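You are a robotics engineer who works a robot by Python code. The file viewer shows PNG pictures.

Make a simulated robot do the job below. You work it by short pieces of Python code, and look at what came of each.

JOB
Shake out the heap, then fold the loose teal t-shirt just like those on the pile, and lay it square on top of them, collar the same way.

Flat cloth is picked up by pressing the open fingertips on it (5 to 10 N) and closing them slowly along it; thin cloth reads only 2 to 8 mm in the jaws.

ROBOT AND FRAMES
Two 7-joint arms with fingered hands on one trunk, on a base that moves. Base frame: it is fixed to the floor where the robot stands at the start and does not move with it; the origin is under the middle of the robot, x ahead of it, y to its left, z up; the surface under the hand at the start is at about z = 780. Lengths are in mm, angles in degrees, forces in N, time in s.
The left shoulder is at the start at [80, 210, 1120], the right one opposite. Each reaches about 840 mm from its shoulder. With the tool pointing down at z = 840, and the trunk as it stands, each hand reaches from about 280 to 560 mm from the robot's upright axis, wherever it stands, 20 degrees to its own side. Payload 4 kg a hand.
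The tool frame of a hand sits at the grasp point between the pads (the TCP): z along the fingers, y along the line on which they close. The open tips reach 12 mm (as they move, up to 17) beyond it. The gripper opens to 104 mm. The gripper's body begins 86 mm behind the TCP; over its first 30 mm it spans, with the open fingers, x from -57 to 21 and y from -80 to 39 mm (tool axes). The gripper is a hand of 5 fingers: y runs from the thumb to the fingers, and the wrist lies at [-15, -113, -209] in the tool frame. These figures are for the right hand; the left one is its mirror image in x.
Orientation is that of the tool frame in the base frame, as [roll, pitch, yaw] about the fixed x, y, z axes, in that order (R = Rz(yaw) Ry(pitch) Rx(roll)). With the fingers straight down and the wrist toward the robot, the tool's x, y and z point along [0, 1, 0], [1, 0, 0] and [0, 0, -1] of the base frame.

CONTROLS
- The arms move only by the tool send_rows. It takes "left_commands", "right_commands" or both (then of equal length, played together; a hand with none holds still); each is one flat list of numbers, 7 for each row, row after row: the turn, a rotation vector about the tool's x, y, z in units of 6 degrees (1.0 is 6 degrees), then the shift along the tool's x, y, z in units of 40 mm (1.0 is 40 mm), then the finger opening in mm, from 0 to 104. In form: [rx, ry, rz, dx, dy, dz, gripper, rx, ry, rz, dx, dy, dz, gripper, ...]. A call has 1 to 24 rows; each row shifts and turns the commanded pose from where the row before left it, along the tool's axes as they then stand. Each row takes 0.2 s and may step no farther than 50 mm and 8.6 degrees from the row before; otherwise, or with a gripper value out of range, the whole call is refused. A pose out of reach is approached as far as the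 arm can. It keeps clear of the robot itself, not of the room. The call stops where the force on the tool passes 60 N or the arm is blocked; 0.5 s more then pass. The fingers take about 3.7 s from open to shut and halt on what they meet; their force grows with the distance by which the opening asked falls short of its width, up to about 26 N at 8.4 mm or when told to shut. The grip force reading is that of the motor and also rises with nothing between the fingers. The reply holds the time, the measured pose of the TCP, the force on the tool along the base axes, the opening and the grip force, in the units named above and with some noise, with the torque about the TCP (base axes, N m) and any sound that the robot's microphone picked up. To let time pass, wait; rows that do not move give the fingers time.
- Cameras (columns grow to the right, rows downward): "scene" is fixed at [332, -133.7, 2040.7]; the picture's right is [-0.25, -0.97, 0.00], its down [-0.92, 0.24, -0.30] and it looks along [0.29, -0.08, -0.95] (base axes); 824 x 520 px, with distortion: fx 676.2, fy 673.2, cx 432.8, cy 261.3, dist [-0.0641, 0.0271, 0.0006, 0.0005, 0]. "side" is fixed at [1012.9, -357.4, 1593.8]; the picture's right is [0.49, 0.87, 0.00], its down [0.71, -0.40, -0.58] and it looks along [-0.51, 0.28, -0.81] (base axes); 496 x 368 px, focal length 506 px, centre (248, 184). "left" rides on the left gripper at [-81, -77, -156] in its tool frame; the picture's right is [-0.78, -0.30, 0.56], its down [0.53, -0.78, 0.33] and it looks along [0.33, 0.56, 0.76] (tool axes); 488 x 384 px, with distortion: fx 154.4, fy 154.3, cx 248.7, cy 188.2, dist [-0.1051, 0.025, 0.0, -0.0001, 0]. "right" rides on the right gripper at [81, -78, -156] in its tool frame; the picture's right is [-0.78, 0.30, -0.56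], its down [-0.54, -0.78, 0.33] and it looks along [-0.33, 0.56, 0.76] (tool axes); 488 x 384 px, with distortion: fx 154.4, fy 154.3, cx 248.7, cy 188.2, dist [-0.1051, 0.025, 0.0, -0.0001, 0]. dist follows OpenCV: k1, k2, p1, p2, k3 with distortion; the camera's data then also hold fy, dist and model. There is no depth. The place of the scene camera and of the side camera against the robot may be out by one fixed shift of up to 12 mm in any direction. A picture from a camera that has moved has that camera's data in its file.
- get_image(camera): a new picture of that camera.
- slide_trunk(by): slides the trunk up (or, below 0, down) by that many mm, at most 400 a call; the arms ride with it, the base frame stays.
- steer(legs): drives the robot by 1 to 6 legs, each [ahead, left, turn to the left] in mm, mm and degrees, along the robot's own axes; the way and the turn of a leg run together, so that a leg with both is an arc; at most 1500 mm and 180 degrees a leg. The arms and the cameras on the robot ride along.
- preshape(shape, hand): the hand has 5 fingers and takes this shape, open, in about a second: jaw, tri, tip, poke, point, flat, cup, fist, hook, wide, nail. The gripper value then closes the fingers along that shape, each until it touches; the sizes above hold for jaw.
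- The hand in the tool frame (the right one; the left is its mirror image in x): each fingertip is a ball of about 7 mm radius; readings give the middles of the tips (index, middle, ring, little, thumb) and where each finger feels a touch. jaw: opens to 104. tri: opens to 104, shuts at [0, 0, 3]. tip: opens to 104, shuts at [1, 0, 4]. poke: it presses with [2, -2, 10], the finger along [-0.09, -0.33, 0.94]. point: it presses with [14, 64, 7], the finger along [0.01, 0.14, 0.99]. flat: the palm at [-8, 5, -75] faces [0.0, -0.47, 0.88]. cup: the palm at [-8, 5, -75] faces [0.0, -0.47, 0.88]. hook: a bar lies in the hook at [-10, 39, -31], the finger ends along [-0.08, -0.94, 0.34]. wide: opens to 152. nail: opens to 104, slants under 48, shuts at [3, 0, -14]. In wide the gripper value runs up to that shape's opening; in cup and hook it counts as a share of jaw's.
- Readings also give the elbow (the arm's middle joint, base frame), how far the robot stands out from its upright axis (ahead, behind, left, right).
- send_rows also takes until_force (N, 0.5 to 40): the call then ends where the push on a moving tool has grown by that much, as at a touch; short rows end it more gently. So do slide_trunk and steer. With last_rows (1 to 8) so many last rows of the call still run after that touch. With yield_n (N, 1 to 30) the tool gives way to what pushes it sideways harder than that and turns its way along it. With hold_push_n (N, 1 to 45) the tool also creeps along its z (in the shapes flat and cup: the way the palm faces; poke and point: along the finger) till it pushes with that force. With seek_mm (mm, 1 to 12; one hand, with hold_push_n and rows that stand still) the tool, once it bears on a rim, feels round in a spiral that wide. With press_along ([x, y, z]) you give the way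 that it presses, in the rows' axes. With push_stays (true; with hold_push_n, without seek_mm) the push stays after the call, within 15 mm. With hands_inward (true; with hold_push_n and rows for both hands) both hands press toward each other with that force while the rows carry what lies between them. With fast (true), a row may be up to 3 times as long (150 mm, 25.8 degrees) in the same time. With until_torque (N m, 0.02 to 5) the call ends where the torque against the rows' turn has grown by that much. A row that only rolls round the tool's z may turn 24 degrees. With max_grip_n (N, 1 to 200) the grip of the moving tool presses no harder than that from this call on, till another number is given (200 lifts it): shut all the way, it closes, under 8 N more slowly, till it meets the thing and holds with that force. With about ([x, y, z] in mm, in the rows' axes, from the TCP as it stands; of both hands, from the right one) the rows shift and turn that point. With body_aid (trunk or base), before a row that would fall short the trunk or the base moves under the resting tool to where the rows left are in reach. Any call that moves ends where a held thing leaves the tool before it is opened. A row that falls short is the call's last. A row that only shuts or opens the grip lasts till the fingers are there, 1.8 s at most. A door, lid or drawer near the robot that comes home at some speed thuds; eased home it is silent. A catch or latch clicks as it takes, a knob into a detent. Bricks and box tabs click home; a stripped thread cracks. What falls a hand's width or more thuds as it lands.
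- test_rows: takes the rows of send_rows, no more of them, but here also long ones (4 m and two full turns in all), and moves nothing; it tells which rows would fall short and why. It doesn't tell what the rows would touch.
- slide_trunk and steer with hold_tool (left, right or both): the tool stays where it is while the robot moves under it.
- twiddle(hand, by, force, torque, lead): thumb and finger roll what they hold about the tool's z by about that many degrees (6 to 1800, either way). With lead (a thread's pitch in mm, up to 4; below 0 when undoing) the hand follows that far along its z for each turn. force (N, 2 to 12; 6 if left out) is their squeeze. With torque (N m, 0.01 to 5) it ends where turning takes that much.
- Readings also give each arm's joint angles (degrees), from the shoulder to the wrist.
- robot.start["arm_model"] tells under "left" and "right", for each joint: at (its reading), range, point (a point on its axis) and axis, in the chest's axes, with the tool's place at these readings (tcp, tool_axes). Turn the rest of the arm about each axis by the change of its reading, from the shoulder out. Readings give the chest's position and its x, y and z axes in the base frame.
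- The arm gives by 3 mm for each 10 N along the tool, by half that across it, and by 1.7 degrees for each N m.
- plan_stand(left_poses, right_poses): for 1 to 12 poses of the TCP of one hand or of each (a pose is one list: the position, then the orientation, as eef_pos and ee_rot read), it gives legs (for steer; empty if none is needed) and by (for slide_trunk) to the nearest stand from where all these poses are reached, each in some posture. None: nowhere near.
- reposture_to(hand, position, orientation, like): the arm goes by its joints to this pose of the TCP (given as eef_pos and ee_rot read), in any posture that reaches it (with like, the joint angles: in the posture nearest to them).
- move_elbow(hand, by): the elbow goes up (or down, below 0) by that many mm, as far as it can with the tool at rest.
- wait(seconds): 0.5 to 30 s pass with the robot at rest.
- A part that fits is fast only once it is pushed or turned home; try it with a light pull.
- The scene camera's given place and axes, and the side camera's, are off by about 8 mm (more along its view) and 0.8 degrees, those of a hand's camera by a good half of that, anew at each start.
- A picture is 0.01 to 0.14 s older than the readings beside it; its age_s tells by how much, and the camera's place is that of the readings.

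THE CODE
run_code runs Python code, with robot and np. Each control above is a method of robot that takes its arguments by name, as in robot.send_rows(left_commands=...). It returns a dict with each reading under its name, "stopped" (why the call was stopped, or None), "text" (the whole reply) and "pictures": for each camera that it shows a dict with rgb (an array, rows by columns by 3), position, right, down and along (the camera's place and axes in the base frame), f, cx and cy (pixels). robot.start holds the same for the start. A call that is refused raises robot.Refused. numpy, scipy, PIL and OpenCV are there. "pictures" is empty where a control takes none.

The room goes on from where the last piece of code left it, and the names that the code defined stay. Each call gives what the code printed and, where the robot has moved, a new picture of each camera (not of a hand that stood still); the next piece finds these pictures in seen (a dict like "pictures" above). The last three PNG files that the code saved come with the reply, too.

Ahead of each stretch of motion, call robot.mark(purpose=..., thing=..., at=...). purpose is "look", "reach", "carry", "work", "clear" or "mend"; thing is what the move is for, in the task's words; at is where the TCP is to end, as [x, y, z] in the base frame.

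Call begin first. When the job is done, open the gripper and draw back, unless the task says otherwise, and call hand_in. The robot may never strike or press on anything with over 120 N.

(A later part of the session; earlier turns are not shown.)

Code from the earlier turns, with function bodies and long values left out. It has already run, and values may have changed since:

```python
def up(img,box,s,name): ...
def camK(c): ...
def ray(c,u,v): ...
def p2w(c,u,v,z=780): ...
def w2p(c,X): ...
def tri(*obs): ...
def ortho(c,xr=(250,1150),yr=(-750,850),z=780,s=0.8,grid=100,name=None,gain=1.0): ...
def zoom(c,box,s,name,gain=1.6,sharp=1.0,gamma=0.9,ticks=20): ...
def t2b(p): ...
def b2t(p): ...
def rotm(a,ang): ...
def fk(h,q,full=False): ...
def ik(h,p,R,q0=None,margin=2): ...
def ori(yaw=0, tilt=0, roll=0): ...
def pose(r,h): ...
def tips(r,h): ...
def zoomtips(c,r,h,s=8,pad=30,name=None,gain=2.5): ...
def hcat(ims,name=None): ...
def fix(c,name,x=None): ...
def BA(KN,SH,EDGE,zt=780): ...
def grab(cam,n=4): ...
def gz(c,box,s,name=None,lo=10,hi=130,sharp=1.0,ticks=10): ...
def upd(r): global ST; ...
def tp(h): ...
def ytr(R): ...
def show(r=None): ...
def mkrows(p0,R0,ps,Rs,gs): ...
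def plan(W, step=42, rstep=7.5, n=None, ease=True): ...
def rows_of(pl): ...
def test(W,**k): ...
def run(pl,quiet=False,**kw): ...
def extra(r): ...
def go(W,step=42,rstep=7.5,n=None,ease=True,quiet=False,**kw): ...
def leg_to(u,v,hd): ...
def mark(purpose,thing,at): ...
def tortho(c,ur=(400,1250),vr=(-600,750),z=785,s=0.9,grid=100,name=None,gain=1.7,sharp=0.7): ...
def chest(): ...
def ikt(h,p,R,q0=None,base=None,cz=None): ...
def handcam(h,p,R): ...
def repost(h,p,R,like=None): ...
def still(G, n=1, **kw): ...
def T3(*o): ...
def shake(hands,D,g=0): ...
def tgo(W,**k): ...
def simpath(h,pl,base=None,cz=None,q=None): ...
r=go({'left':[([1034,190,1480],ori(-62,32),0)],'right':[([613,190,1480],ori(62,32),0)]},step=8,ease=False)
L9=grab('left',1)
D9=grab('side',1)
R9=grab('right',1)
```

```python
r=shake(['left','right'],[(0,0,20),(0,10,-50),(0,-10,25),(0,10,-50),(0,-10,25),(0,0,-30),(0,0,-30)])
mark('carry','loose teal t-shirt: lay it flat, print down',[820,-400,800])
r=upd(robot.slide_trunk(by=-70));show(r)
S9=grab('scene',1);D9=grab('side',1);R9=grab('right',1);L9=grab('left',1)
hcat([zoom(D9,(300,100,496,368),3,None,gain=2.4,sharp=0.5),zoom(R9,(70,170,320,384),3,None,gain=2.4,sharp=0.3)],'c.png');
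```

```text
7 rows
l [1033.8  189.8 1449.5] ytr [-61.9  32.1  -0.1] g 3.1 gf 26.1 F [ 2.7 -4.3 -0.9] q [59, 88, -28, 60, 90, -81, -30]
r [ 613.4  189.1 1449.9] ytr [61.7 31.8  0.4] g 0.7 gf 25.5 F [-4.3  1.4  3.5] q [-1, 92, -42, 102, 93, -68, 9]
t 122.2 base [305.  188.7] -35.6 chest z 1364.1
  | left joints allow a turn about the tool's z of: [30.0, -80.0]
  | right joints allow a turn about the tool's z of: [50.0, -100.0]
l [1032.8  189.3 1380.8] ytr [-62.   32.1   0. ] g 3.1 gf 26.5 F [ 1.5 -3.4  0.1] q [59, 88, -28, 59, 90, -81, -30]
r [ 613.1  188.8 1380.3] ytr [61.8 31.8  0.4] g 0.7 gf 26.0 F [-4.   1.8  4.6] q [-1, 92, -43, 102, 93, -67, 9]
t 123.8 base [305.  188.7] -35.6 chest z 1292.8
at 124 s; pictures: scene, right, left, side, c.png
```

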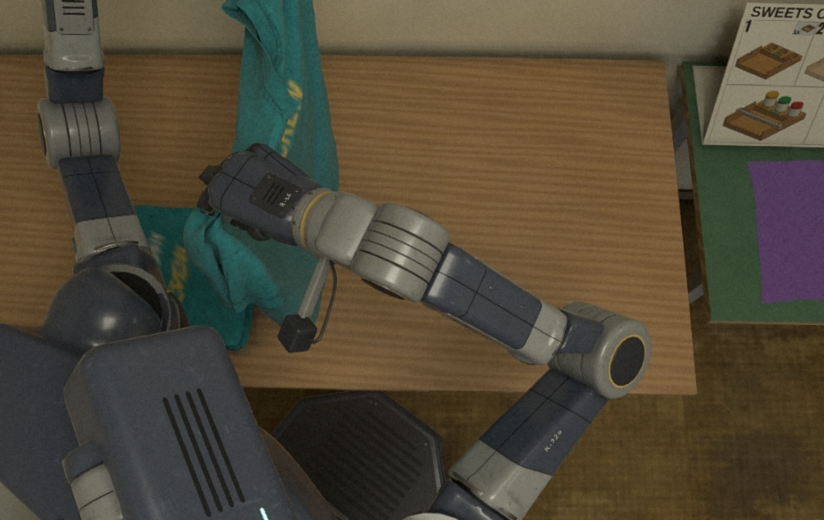

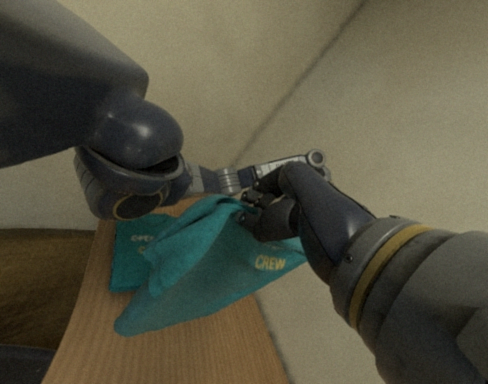

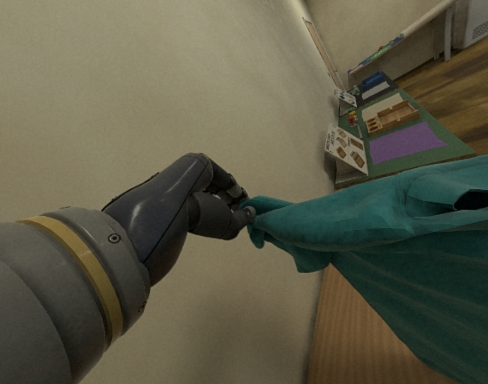

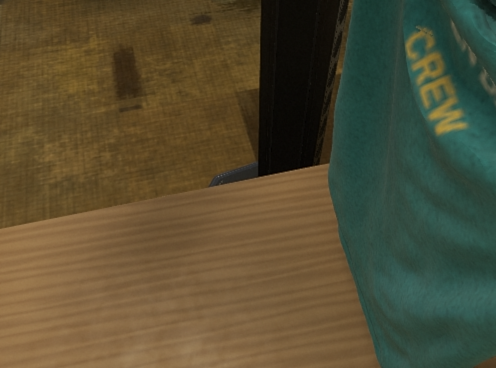

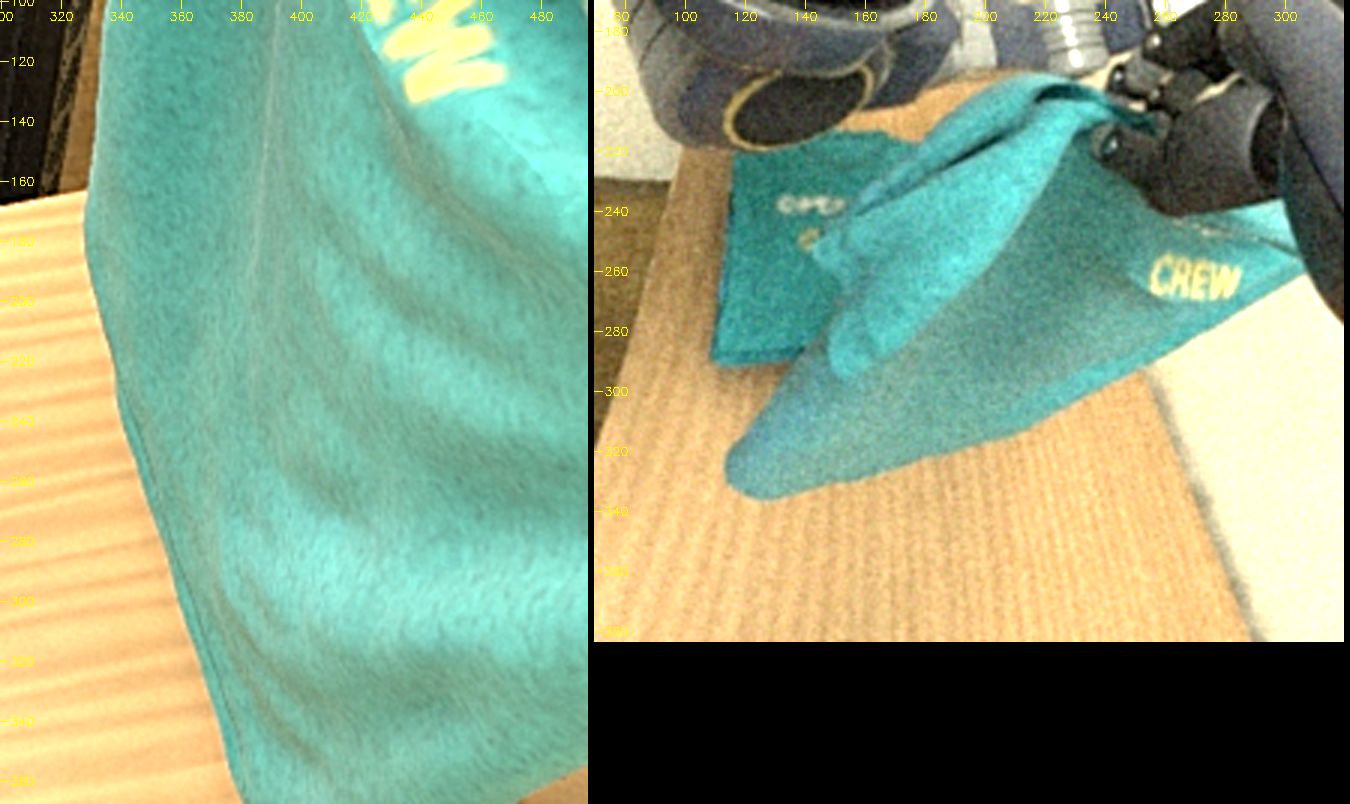

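```python
print(T3((S9,295,327),(D9,328,172),(R9,122,334)))
print([ (z,b2t(p2w(D9,360,295,z)).round()) for z in (790,830,870)])
def both(pts,ul=1033,ur=613,yl=-62,yr=62):
    return {'left':[([ul,v,z],ori(yl,t),0) for v,z,t in pts],'right':[([ur,v,z],ori(yr,t),0) for v,z,t in pts]}
W=both([(175,1325,30),(115,1245,26),(20,1160,22),(-80,1085,18)])
test(W,step=30)
```

```text
([590.0, 196.0, 886.0], [17.7, 11.7, 6.7])
[(790, array([781., 186., 790.])), (830, array([795., 173., 830.])), (870, array([810., 160., 870.]))]
14 rows: every row is in reach
left fingertips at the last pose, as now bent (base frame): [[977.0, -368.0, 1084.0], [989.0, -357.0, 1084.0], [1003.0, -350.0, 1086.0], [1018.0, -343.0, 1097.0], [973.0, -351.0, 1084.0]]
right fingertips at the last pose, as now bent (base frame): [[572.0, -223.0, 1083.0], [585.0, -240.0, 1083.0], [592.0, -257.0, 1085.0], [601.0, -269.0, 1097.0], [564.0, -238.0, 1081.0]]
at 125 s; pictures: scene, side
```

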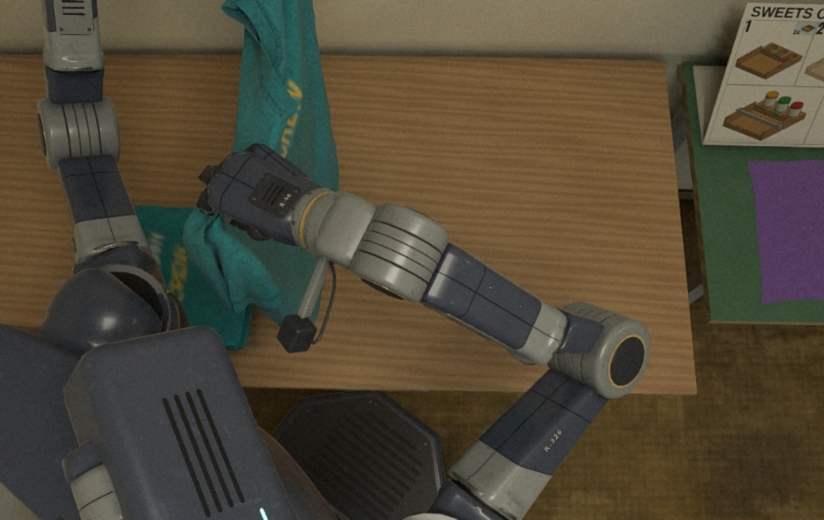

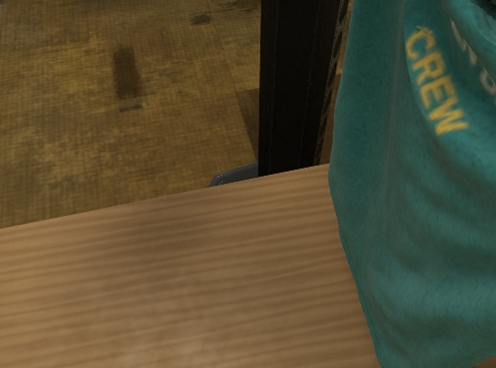

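```python
r=go(W,step=30)
```

```text
14 rows
l [1033.7  -80.2 1083.9] ytr [-62.   18.2  -0. ] g 2.8 gf 26.1 F [ 0.1 -3.   0.5] q [29, 67, -49, 51, 64, -51, -23]
r [ 613.4  -79.8 1084.6] ytr [62.1 18.3 -0.3] g 0.7 gf 25.9 F [-2.8  1.6  2. ] q [41, 51, -60, 98, 96, -85, -52]
t 128.7 base [305.  188.7] -35.6 chest z 1294.2
  | left joints allow a turn about the tool's z of: [40.0, -110.0]
  | right joints allow a turn about the tool's z of: [190.0, -140.0]
at 129 s; pictures: scene, right, left, side
```

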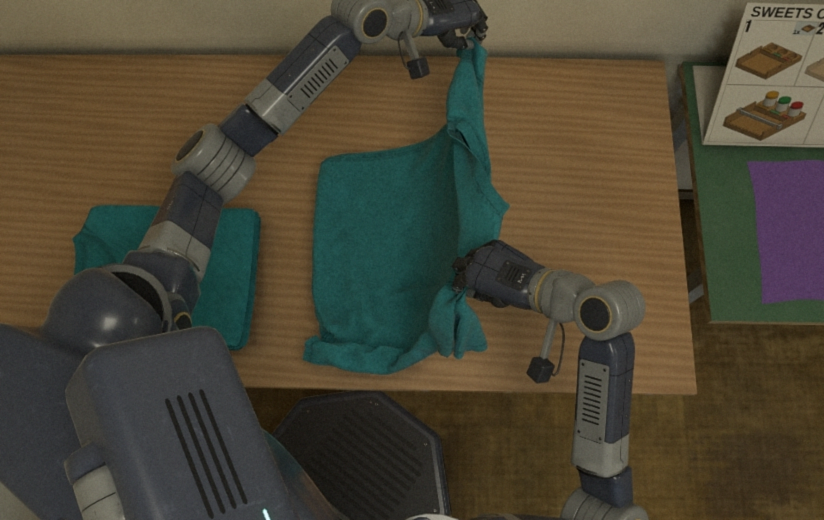

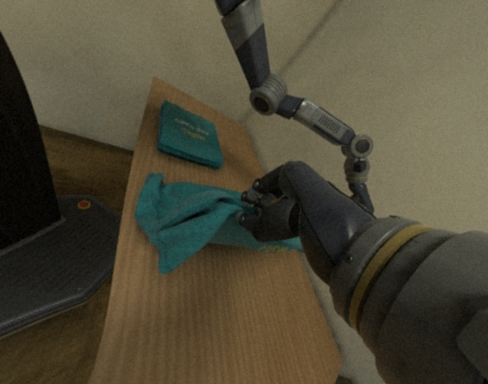

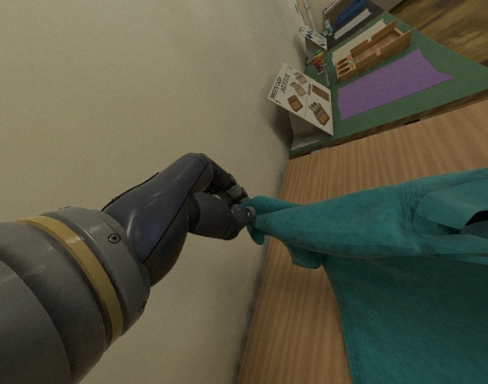

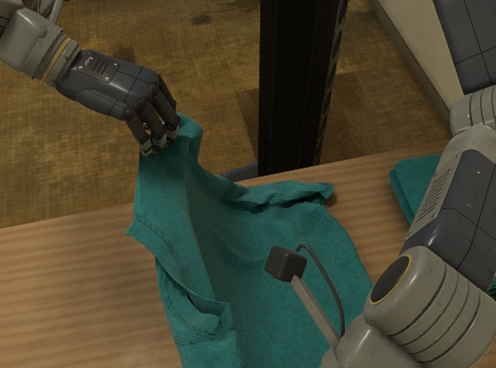

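```python
r=upd(robot.steer(legs=[leg_to(322,-150,-36)],hold_tool='both'));show(r);extra(r)
S10=grab('scene',1)
tortho(S10,ur=(450,1200),vr=(-500,350),z=785,s=1.3,grid=50,name='a.png',gain=2);
```

```text
l [1037.4  -75.8 1083.9] ytr [-61.7  18.2  -0. ] g 2.8 gf 26.5 F [ 1.7 -4.4 -0.4] q [72, 57, -42, 70, 81, -78, -50]
r [ 616.8  -76.8 1084.7] ytr [61.9 18.3 -0.2] g 0.7 gf 26.0 F [-3.3  1.7  4.3] q [-10, 51, -70, 110, 50, -63, 6]
t 136.2 base [ 324.8 -146.2] -36.1 chest z 1294.2
at 136 s; pictures: scene, right, left, side, a.png
```

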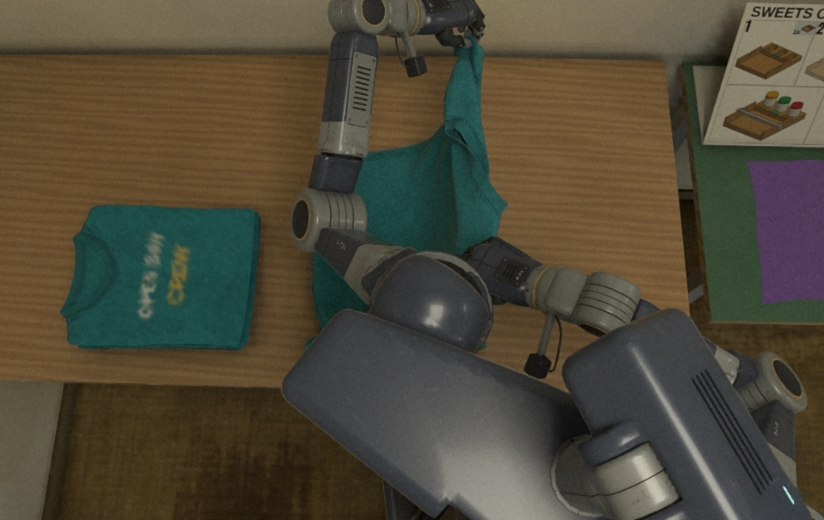

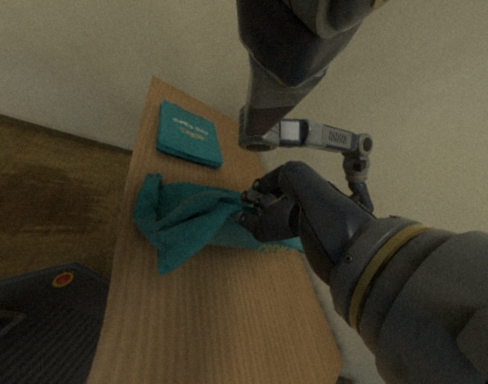

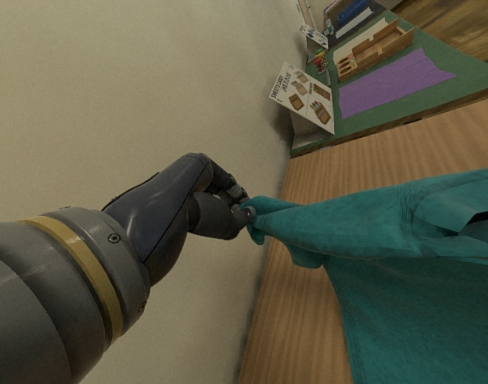

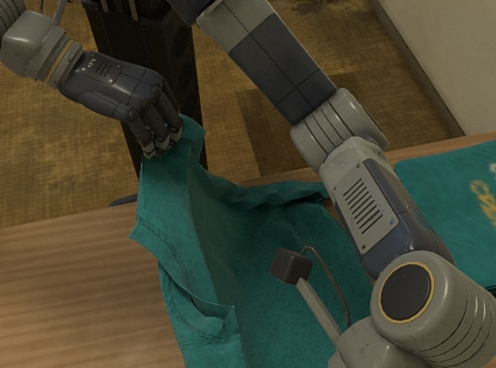

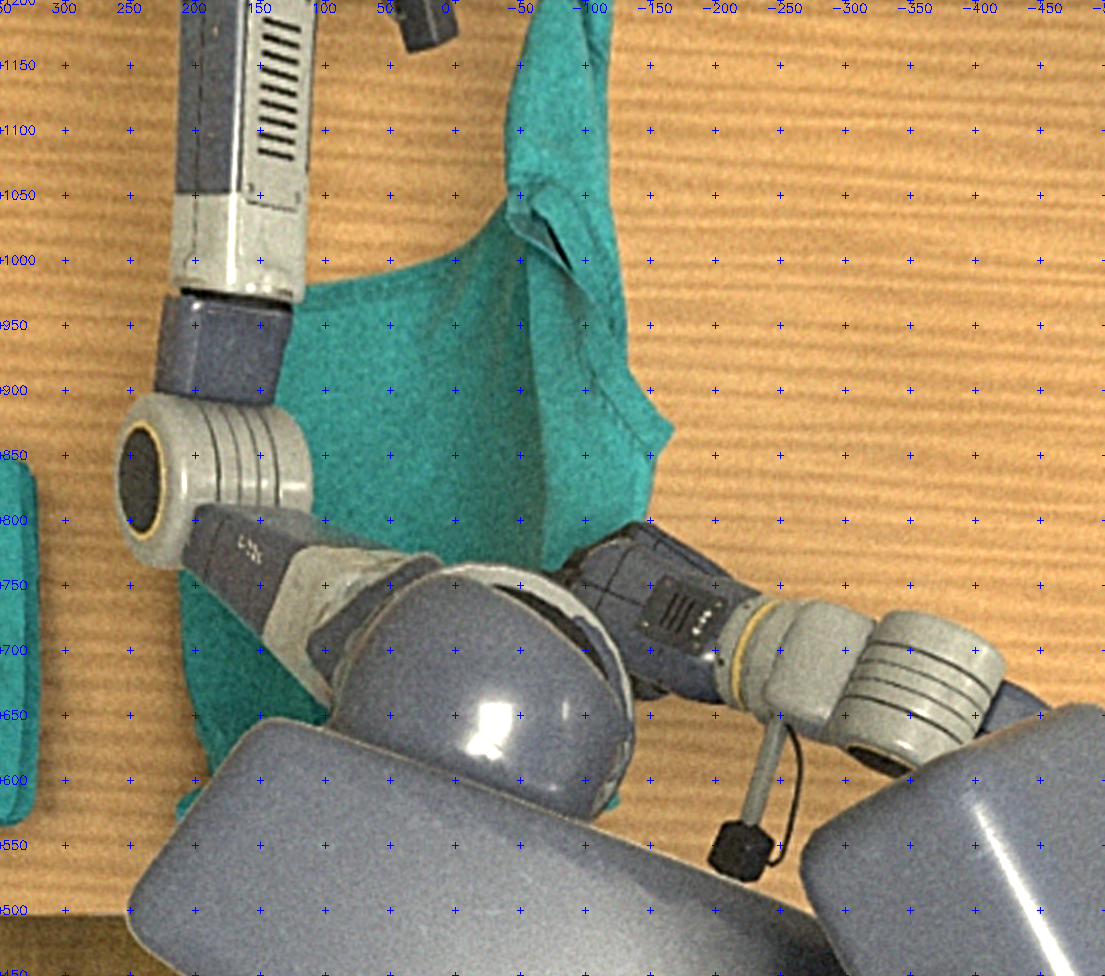

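```python
r=tgo(both([(-185,1040,15)],1037,617),step=30,quiet=True)
r=upd(robot.slide_trunk(by=-105));show(r)
r=tgo(both([(-290,875,9),(-365,825,5),(-410,806,3)],1037,617),step=26)
```

```text
l [1036.6 -185.8  936. ] ytr [-61.9  14.9   0.1] g 2.8 gf 26.6 F [ 1.  -3.7 -0.9] q [61, 54, -48, 71, 72, -67, -40]
r [ 616.4 -185.9  936. ] ytr [62.  15.2  0.1] g 0.7 gf 25.4 F [-2.1  2.4  2.5] q [16, 44, -77, 113, 62, -64, -16]
t 140.8 base [ 324.9 -146.1] -36.1 chest z 1188.6
10 rows
l [1035.8 -411.2  806.2] ytr [-62.1   3.3  -0.1] g 2.8 gf 25.7 F [ 2.5 -2.5  0.8] q [18, 63, -49, 27, 64, -46, -33]
r [ 616.3 -411.9  806.4] ytr [62.   2.8 -0.2] g 0.3 gf 26.0 F [-2.7  4.8  5.3] q [46, 44, -85, 92, 77, -73, -60]
t 143.4 base [ 324.8 -146. ] -36.1 chest z 1189.5
  | left joints allow a turn about the tool's z of: [10.0, -80.0]
  | right joints allow a turn about the tool's z of: [210.0, -150.0]
at 143 s; pictures: scene, right, left, side
```

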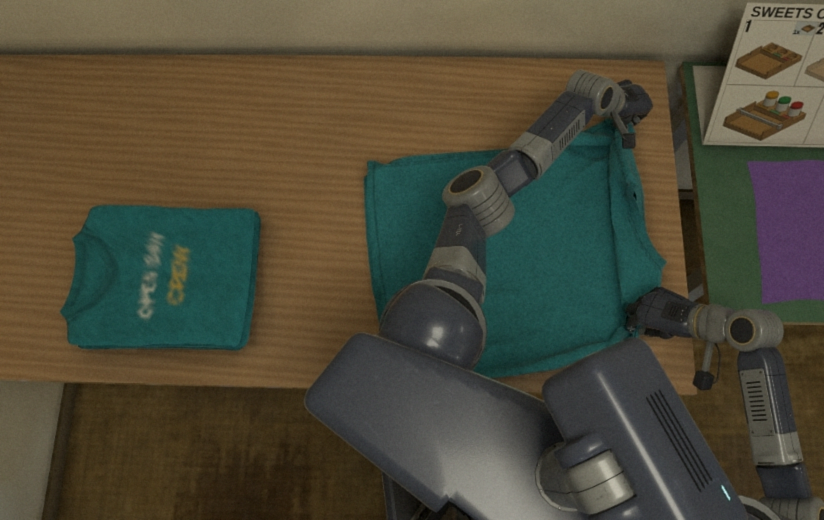

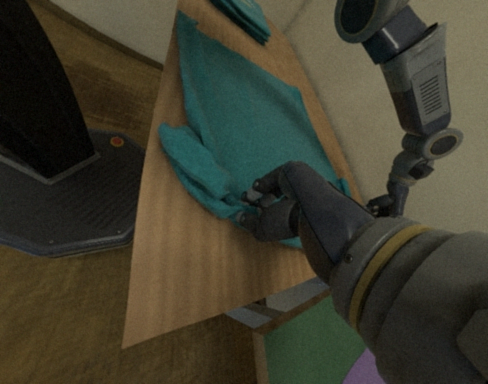

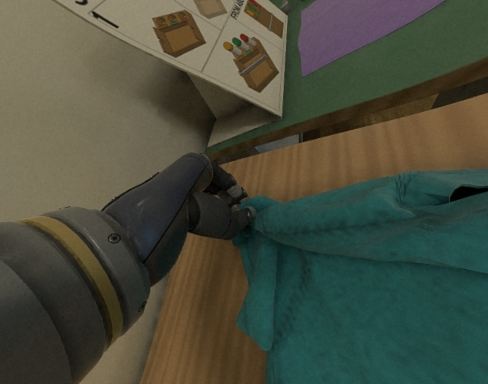

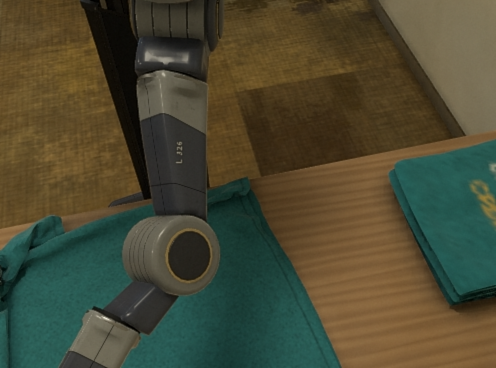

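```python
S10=grab('scene',4);L10=grab('left',3);R10=grab('right',3);D10=grab('side',3)
tortho(S10,ur=(450,1200),vr=(-560,250),z=785,s=1.4,grid=50,name='a.png',gain=2);
tortho(L10,ur=(750,1200),vr=(-520,-100),z=790,s=2,grid=50,name='b.png',gain=2.4);
hcat([tortho(R10,ur=(450,1100),vr=(-520,200),z=788,s=1,grid=50,gain=2.2),tortho(D10,ur=(450,1100),vr=(-520,200),z=788,s=1,grid=50,gain=2)],'c.png');
```

```text
at 144 s; pictures: a.png, b.png, c.png
```

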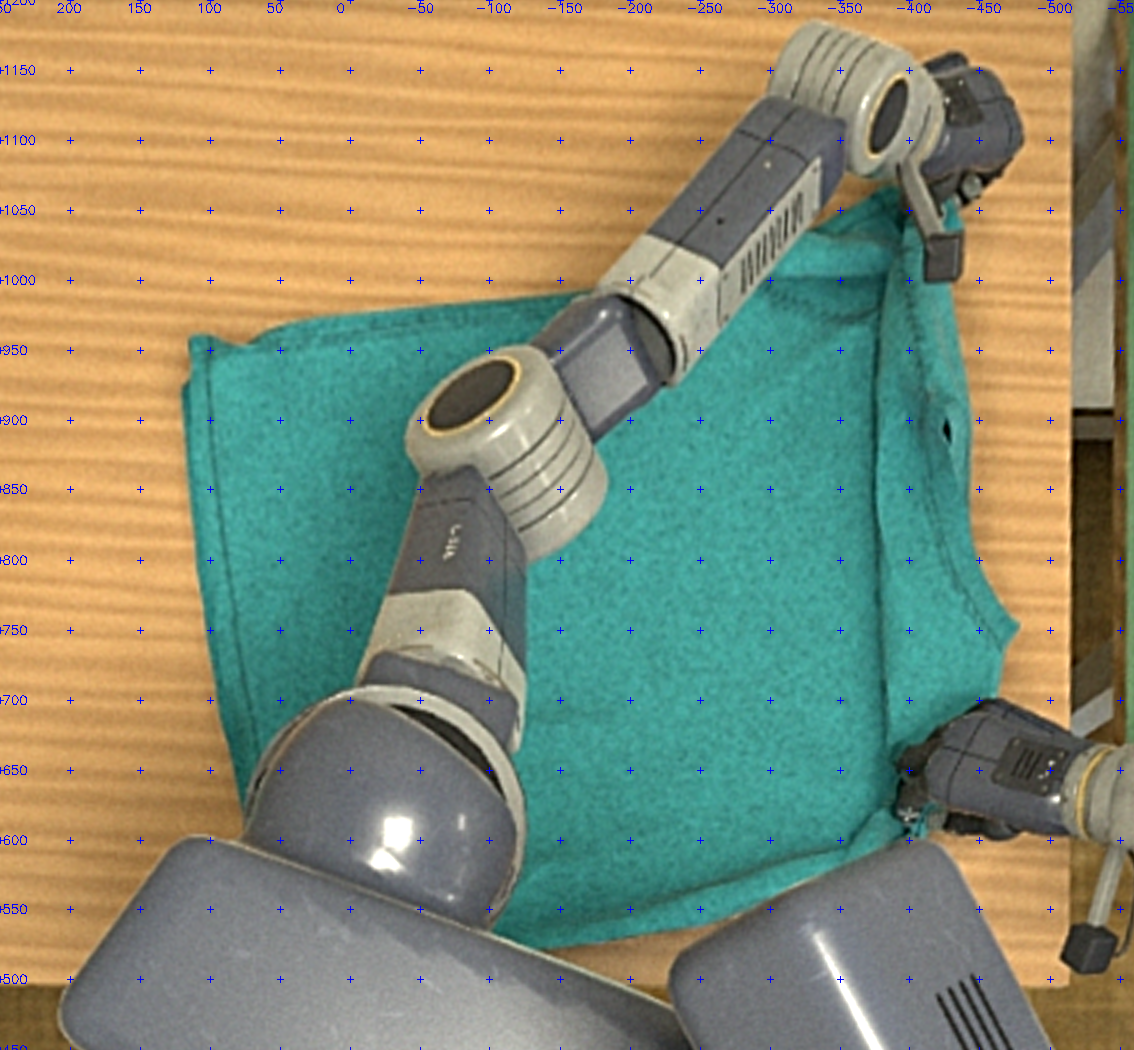

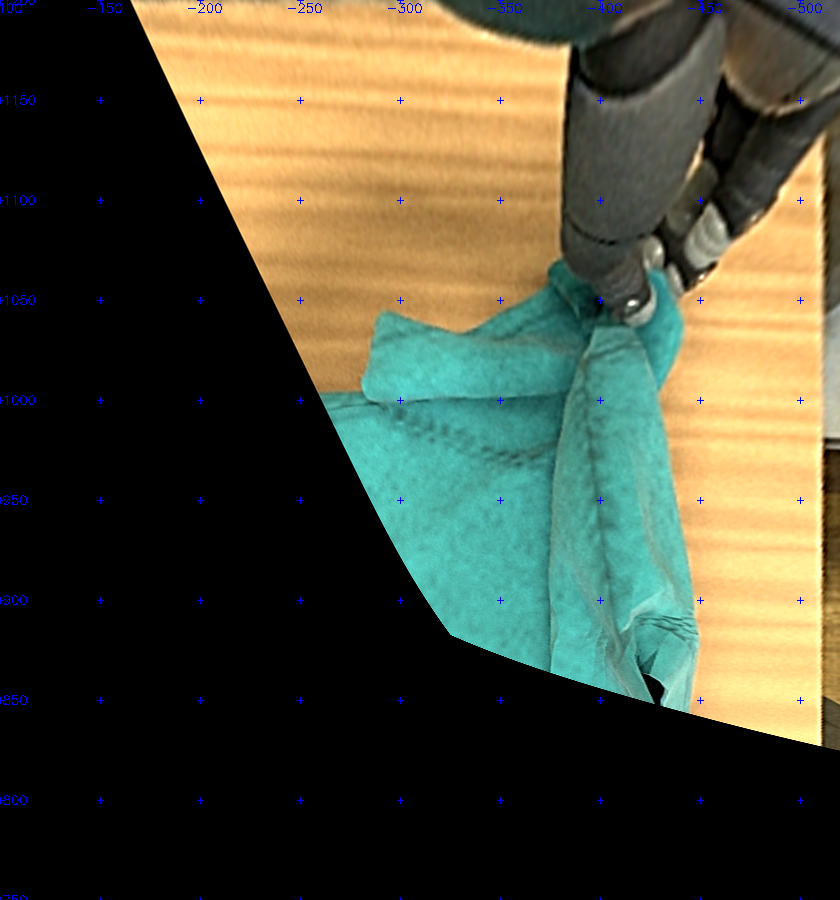

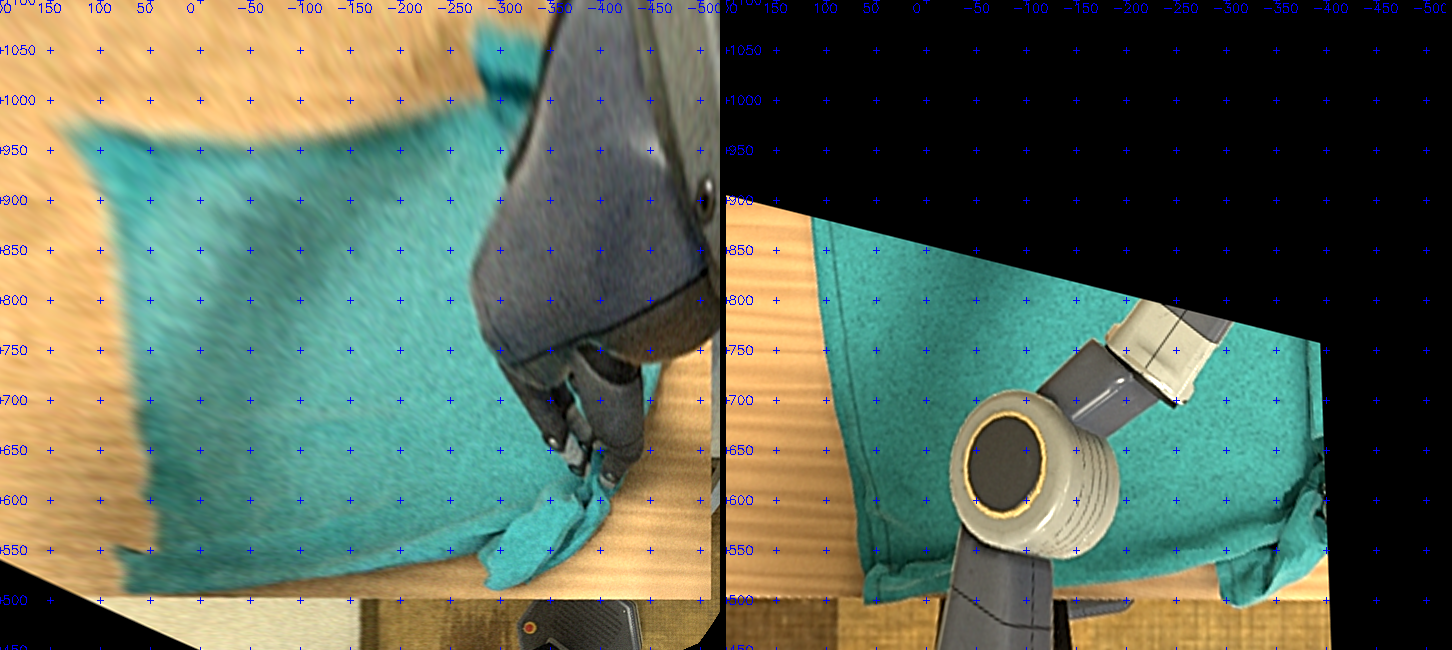

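```python
mark('clear','shoulders of the loose teal t-shirt',[1000,-290,1050])
still({'left':[36],'right':[36]})
r=tgo({'left':[([1034,-408,880],ori(-60,3),45),([1000,-290,1050],ori(-45,10),60)],'right':[([614,-416,880],ori(58,3),45),([530,-640,1050],ori(5,10),60)]},step=40)
if r:
    r=upd(robot.steer(legs=[leg_to(255,-230,8)]))
    r=upd(robot.slide_trunk(by=-60));show(r)
    S11=grab('scene',8);D11=grab('side',4)
    tortho(S11,ur=(450,1200),vr=(-560,250),z=788,s=1.4,grid=50,name='a.png',gain=2);
```

```text
l [1036.8 -409.8  805.6] ytr [-62.1   3.3  -0.1] g 37.4 gf 0.2 F [ 1.7 -4.1 -0.6] q [18, 63, -49, 27, 64, -46, -34]
r [ 617.1 -410.6  805.3] ytr [61.9  2.6 -0.1] g 36.4 gf 0.1 F [-4.2  1.4  3.5] q [45, 44, -85, 92, 77, -73, -59]
t 145.6 base [ 324.8 -146. ] -36.1 chest z 1189.4
  | left_mean force: [1.15, -2.27, -0.08]
  | right_mean force: [-1.68, 3.69, 4.41]
  | left joints allow a turn about the tool's z of: [10.0, -80.0]
  | right joints allow a turn about the tool's z of: [210.0, -150.0]
12 rows
l [ 999.9 -290.9 1049.9] ytr [-45.    9.8  -0.1] g 57.7 gf 0.0 F [ 3.  -3.6 -0.3] q [47, 69, -52, 83, 52, -76, 10]
r [ 529.7 -641.2 1049. ] ytr [ 4.9 10.   0.3] g 58.8 gf 0.1 F [-1.8  1.   0.5] q [73, 63, -54, 106, 86, -86, -19]
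t 148.6 base [ 324.8 -146. ] -36.1 chest z 1188.7
  | left joints allow a turn about the tool's z of: [100.0, -140.0]
  | right joints allow a turn about the tool's z of: [120.0, -120.0]
l [837.3 138.  991.1] ytr [-0.8  9.8  0. ] g 57.7 gf 0.1 F [ 4.8  0.2 -1.3] q [47, 69, -52, 83, 52, -76, 10]
r [ 745.8 -440.2  989.6] ytr [49.3 10.   0.2] g 58.8 gf 0.1 F [-1.2 -0.5  2. ] q [73, 63, -54, 106, 86, -86, -19]
t 152.1 base [ 251.7 -232.1] 8.1 chest z 1128.8
at 152 s; pictures: scene, right, left, side, a.png
```

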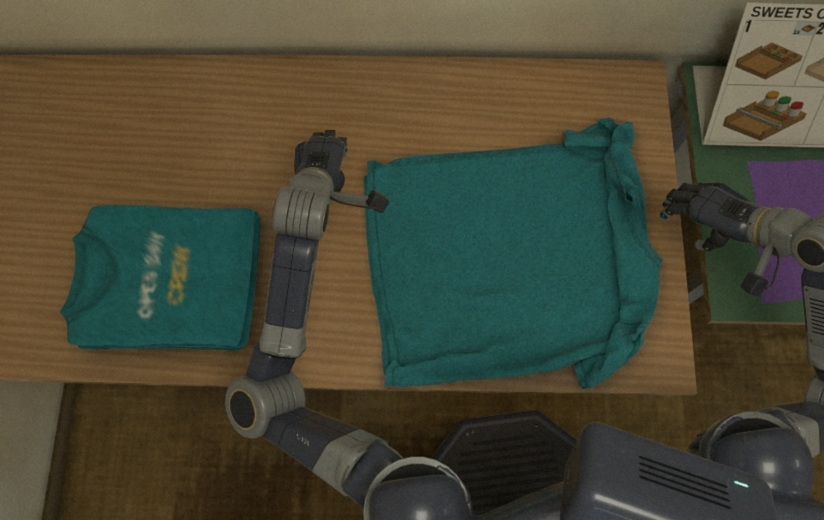

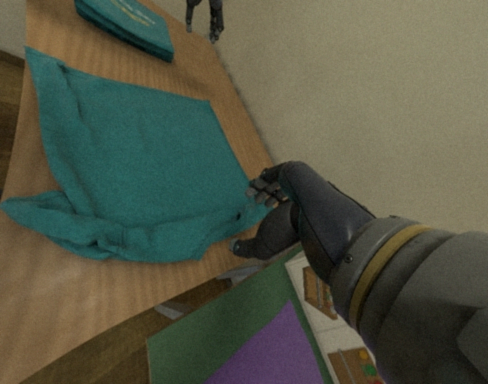

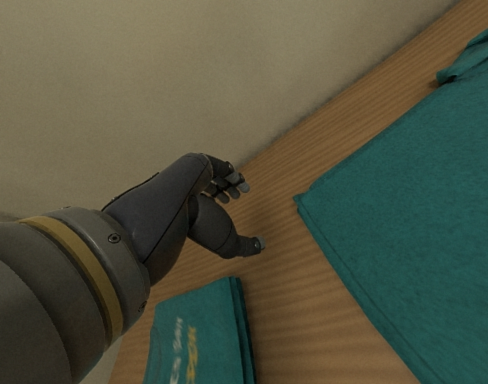

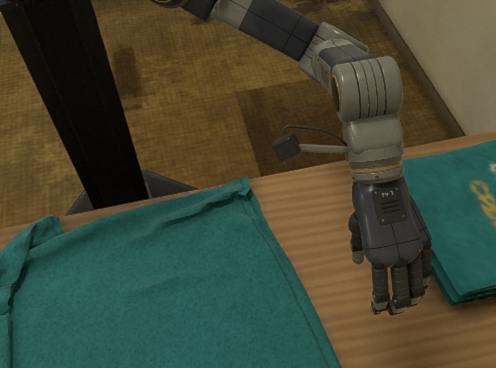

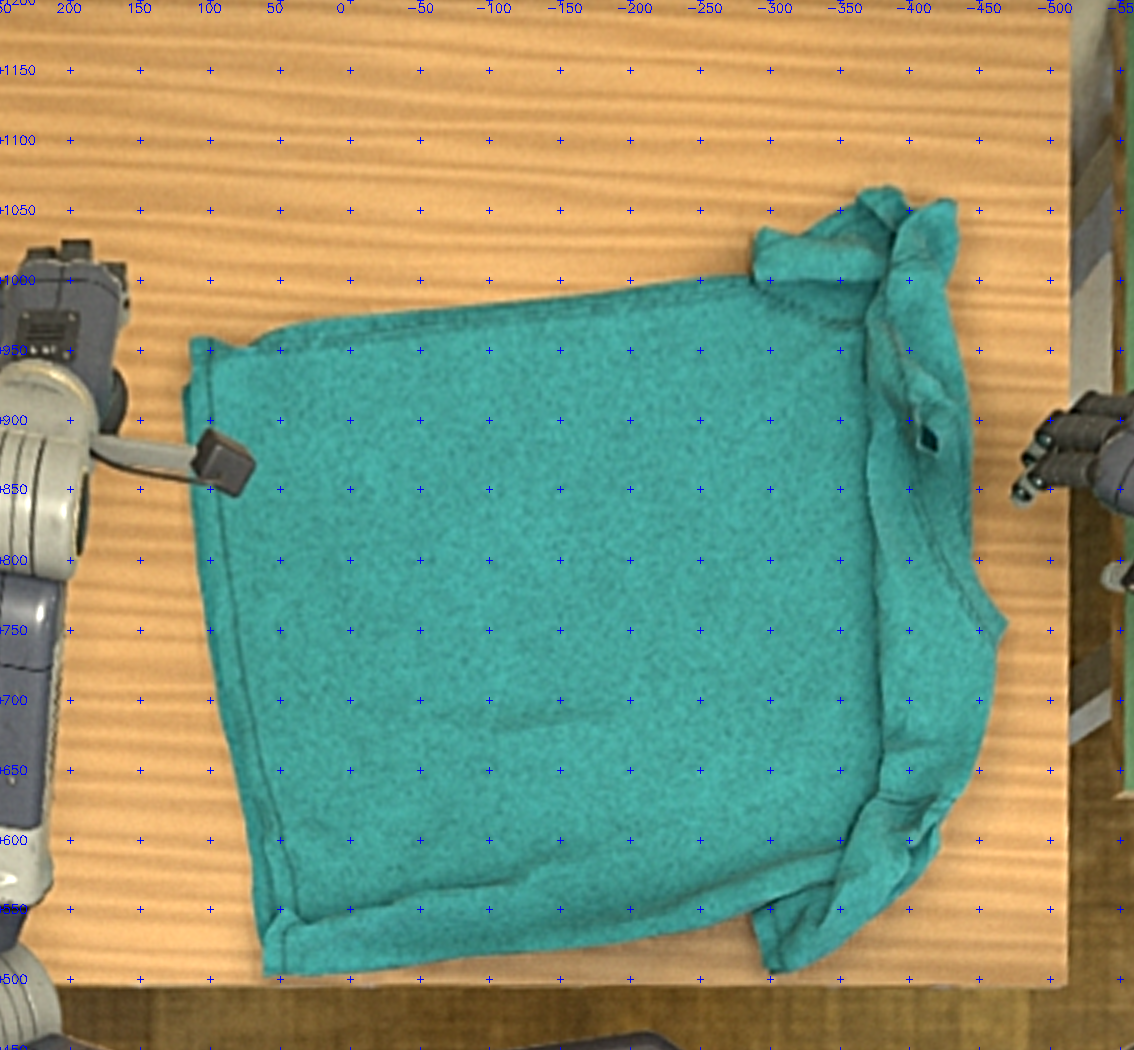

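```python
S11=grab('scene',12);R11=grab('right',8)
gz(S11,(550,105,675,255),7,'a.png',lo=35,hi=105,sharp=1.2)
gz(S11,(555,245,675,395),7,'b.png',lo=35,hi=105,sharp=1.2)
gz(R11,(0,160,290,280),4,'c.png',lo=25,hi=105,sharp=1.0,ticks=20);
```

```text
at 152 s; pictures: a.png, b.png, c.png
```

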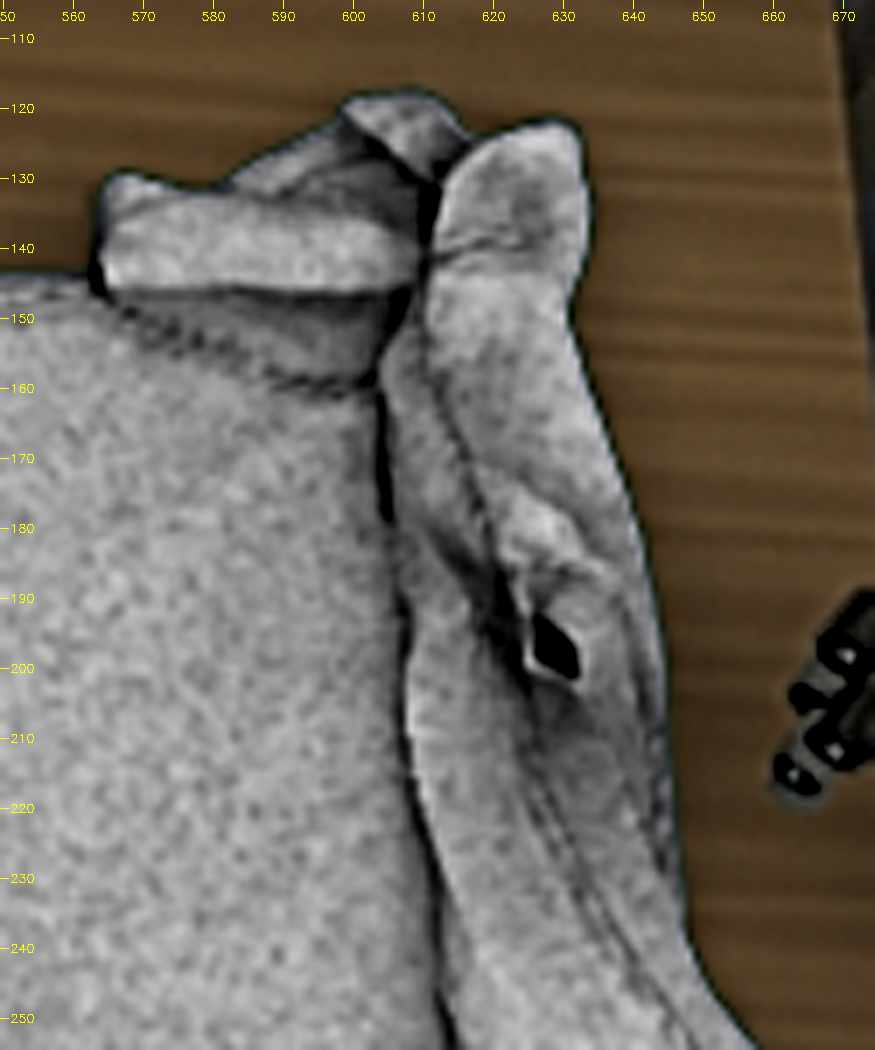

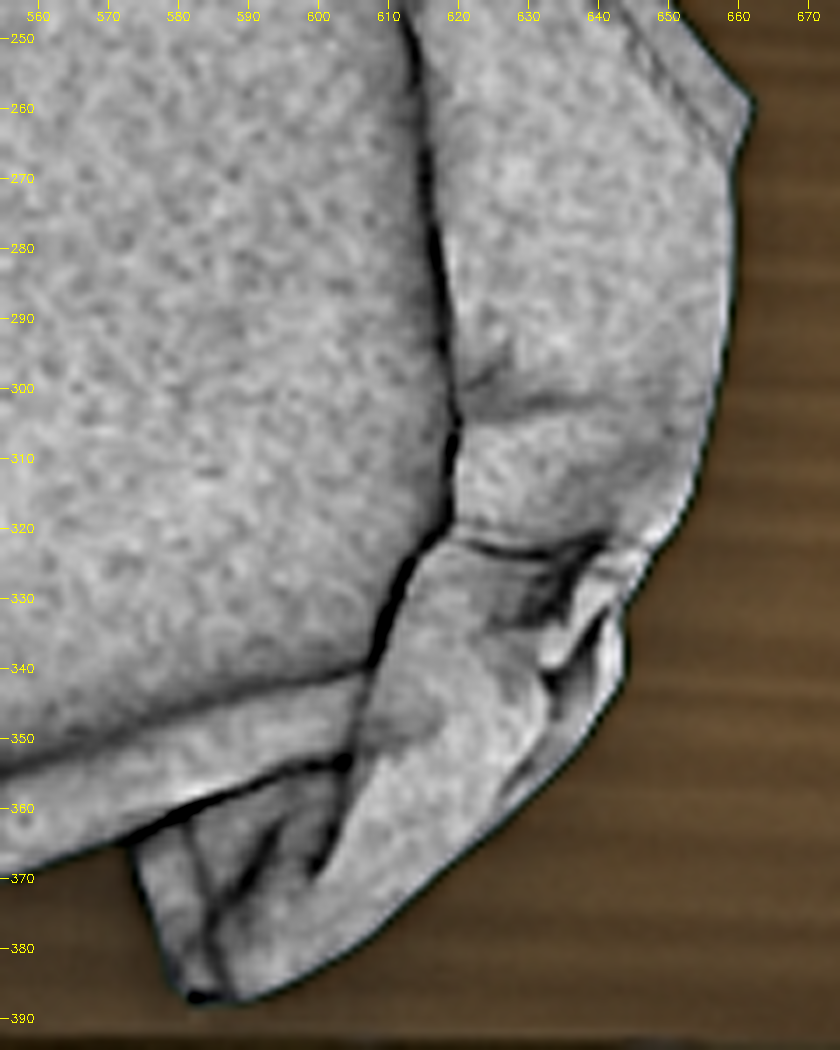

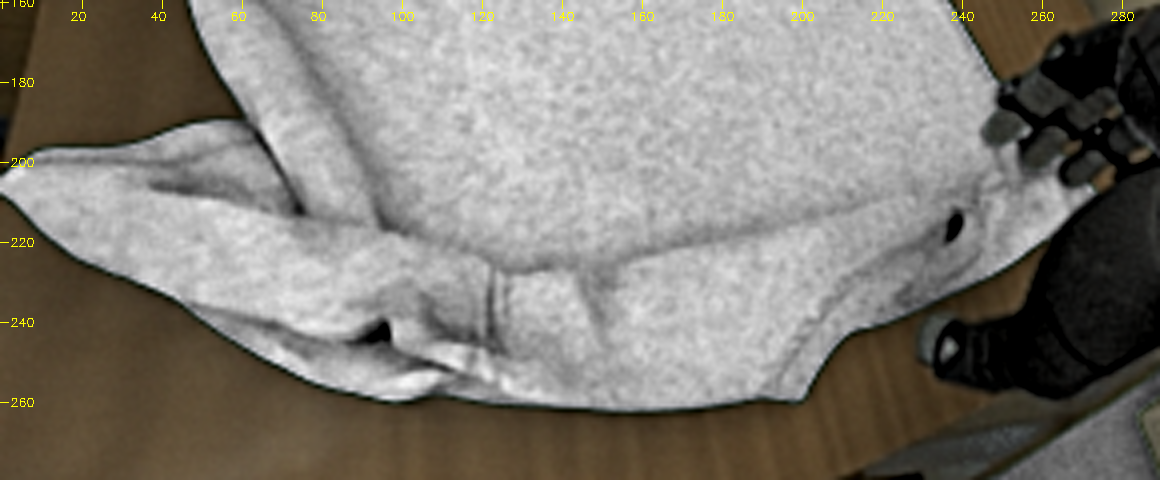

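```python
mark('reach','far hem corner and far shoulder of the t-shirt',[942,85,795])
r=upd(robot.steer(legs=[leg_to(335,-170,4)]));show(r)
r=tgo({'left':[([942,88,865],ori(0,0),52)],'right':[([925,-440,905],ori(50,0),36)]},step=30)
R12=grab('right',6);L12=grab('left',4);S12=grab('scene',3)
gz(R12,(150,130,310,270),7,'a.png',lo=25,hi=105,sharp=1.0)
tortho(L12,ur=(860,1020),vr=(-20,180),z=786,s=4,grid=20,name='b.png',gain=2.2);
```

```text
l [944.3 158.1 991. ] ytr [-4.9  9.8  0. ] g 57.7 gf 0.1 F [3.6 0.2 0.7] q [47, 69, -52, 83, 52, -76, 10]
r [ 811.6 -412.1  989.5] ytr [45.2 10.   0.2] g 58.8 gf 0.1 F [-1.3  0.2  1.2] q [73, 63, -54, 106, 86, -86, -19]
t 153.9 base [ 338.  -168.1] 4.3 chest z 1128.9
6 rows
l [943.4  88.5 864.7] ytr [ 0.   0.1 -0.1] g 51.8 gf 0.1 F [ 4.6 -0.7 -0.8] q [39, 60, -62, 80, 39, -74, 24]
r [ 925.6 -440.4  904.5] ytr [49.9 -0.2 -0. ] g 36.0 gf 0.1 F [-1.9 -1.   1.5] q [56, 68, -60, 72, 81, -80, -39]
t 156.1 base [ 337.9 -168.1] 4.3 chest z 1129.3
  | left joints allow a turn about the tool's z of: [100.0, -120.0]
  | right joints allow a turn about the tool's z of: [200.0, -70.0]
at 156 s; pictures: scene, right, left, side, a.png, b.png
```

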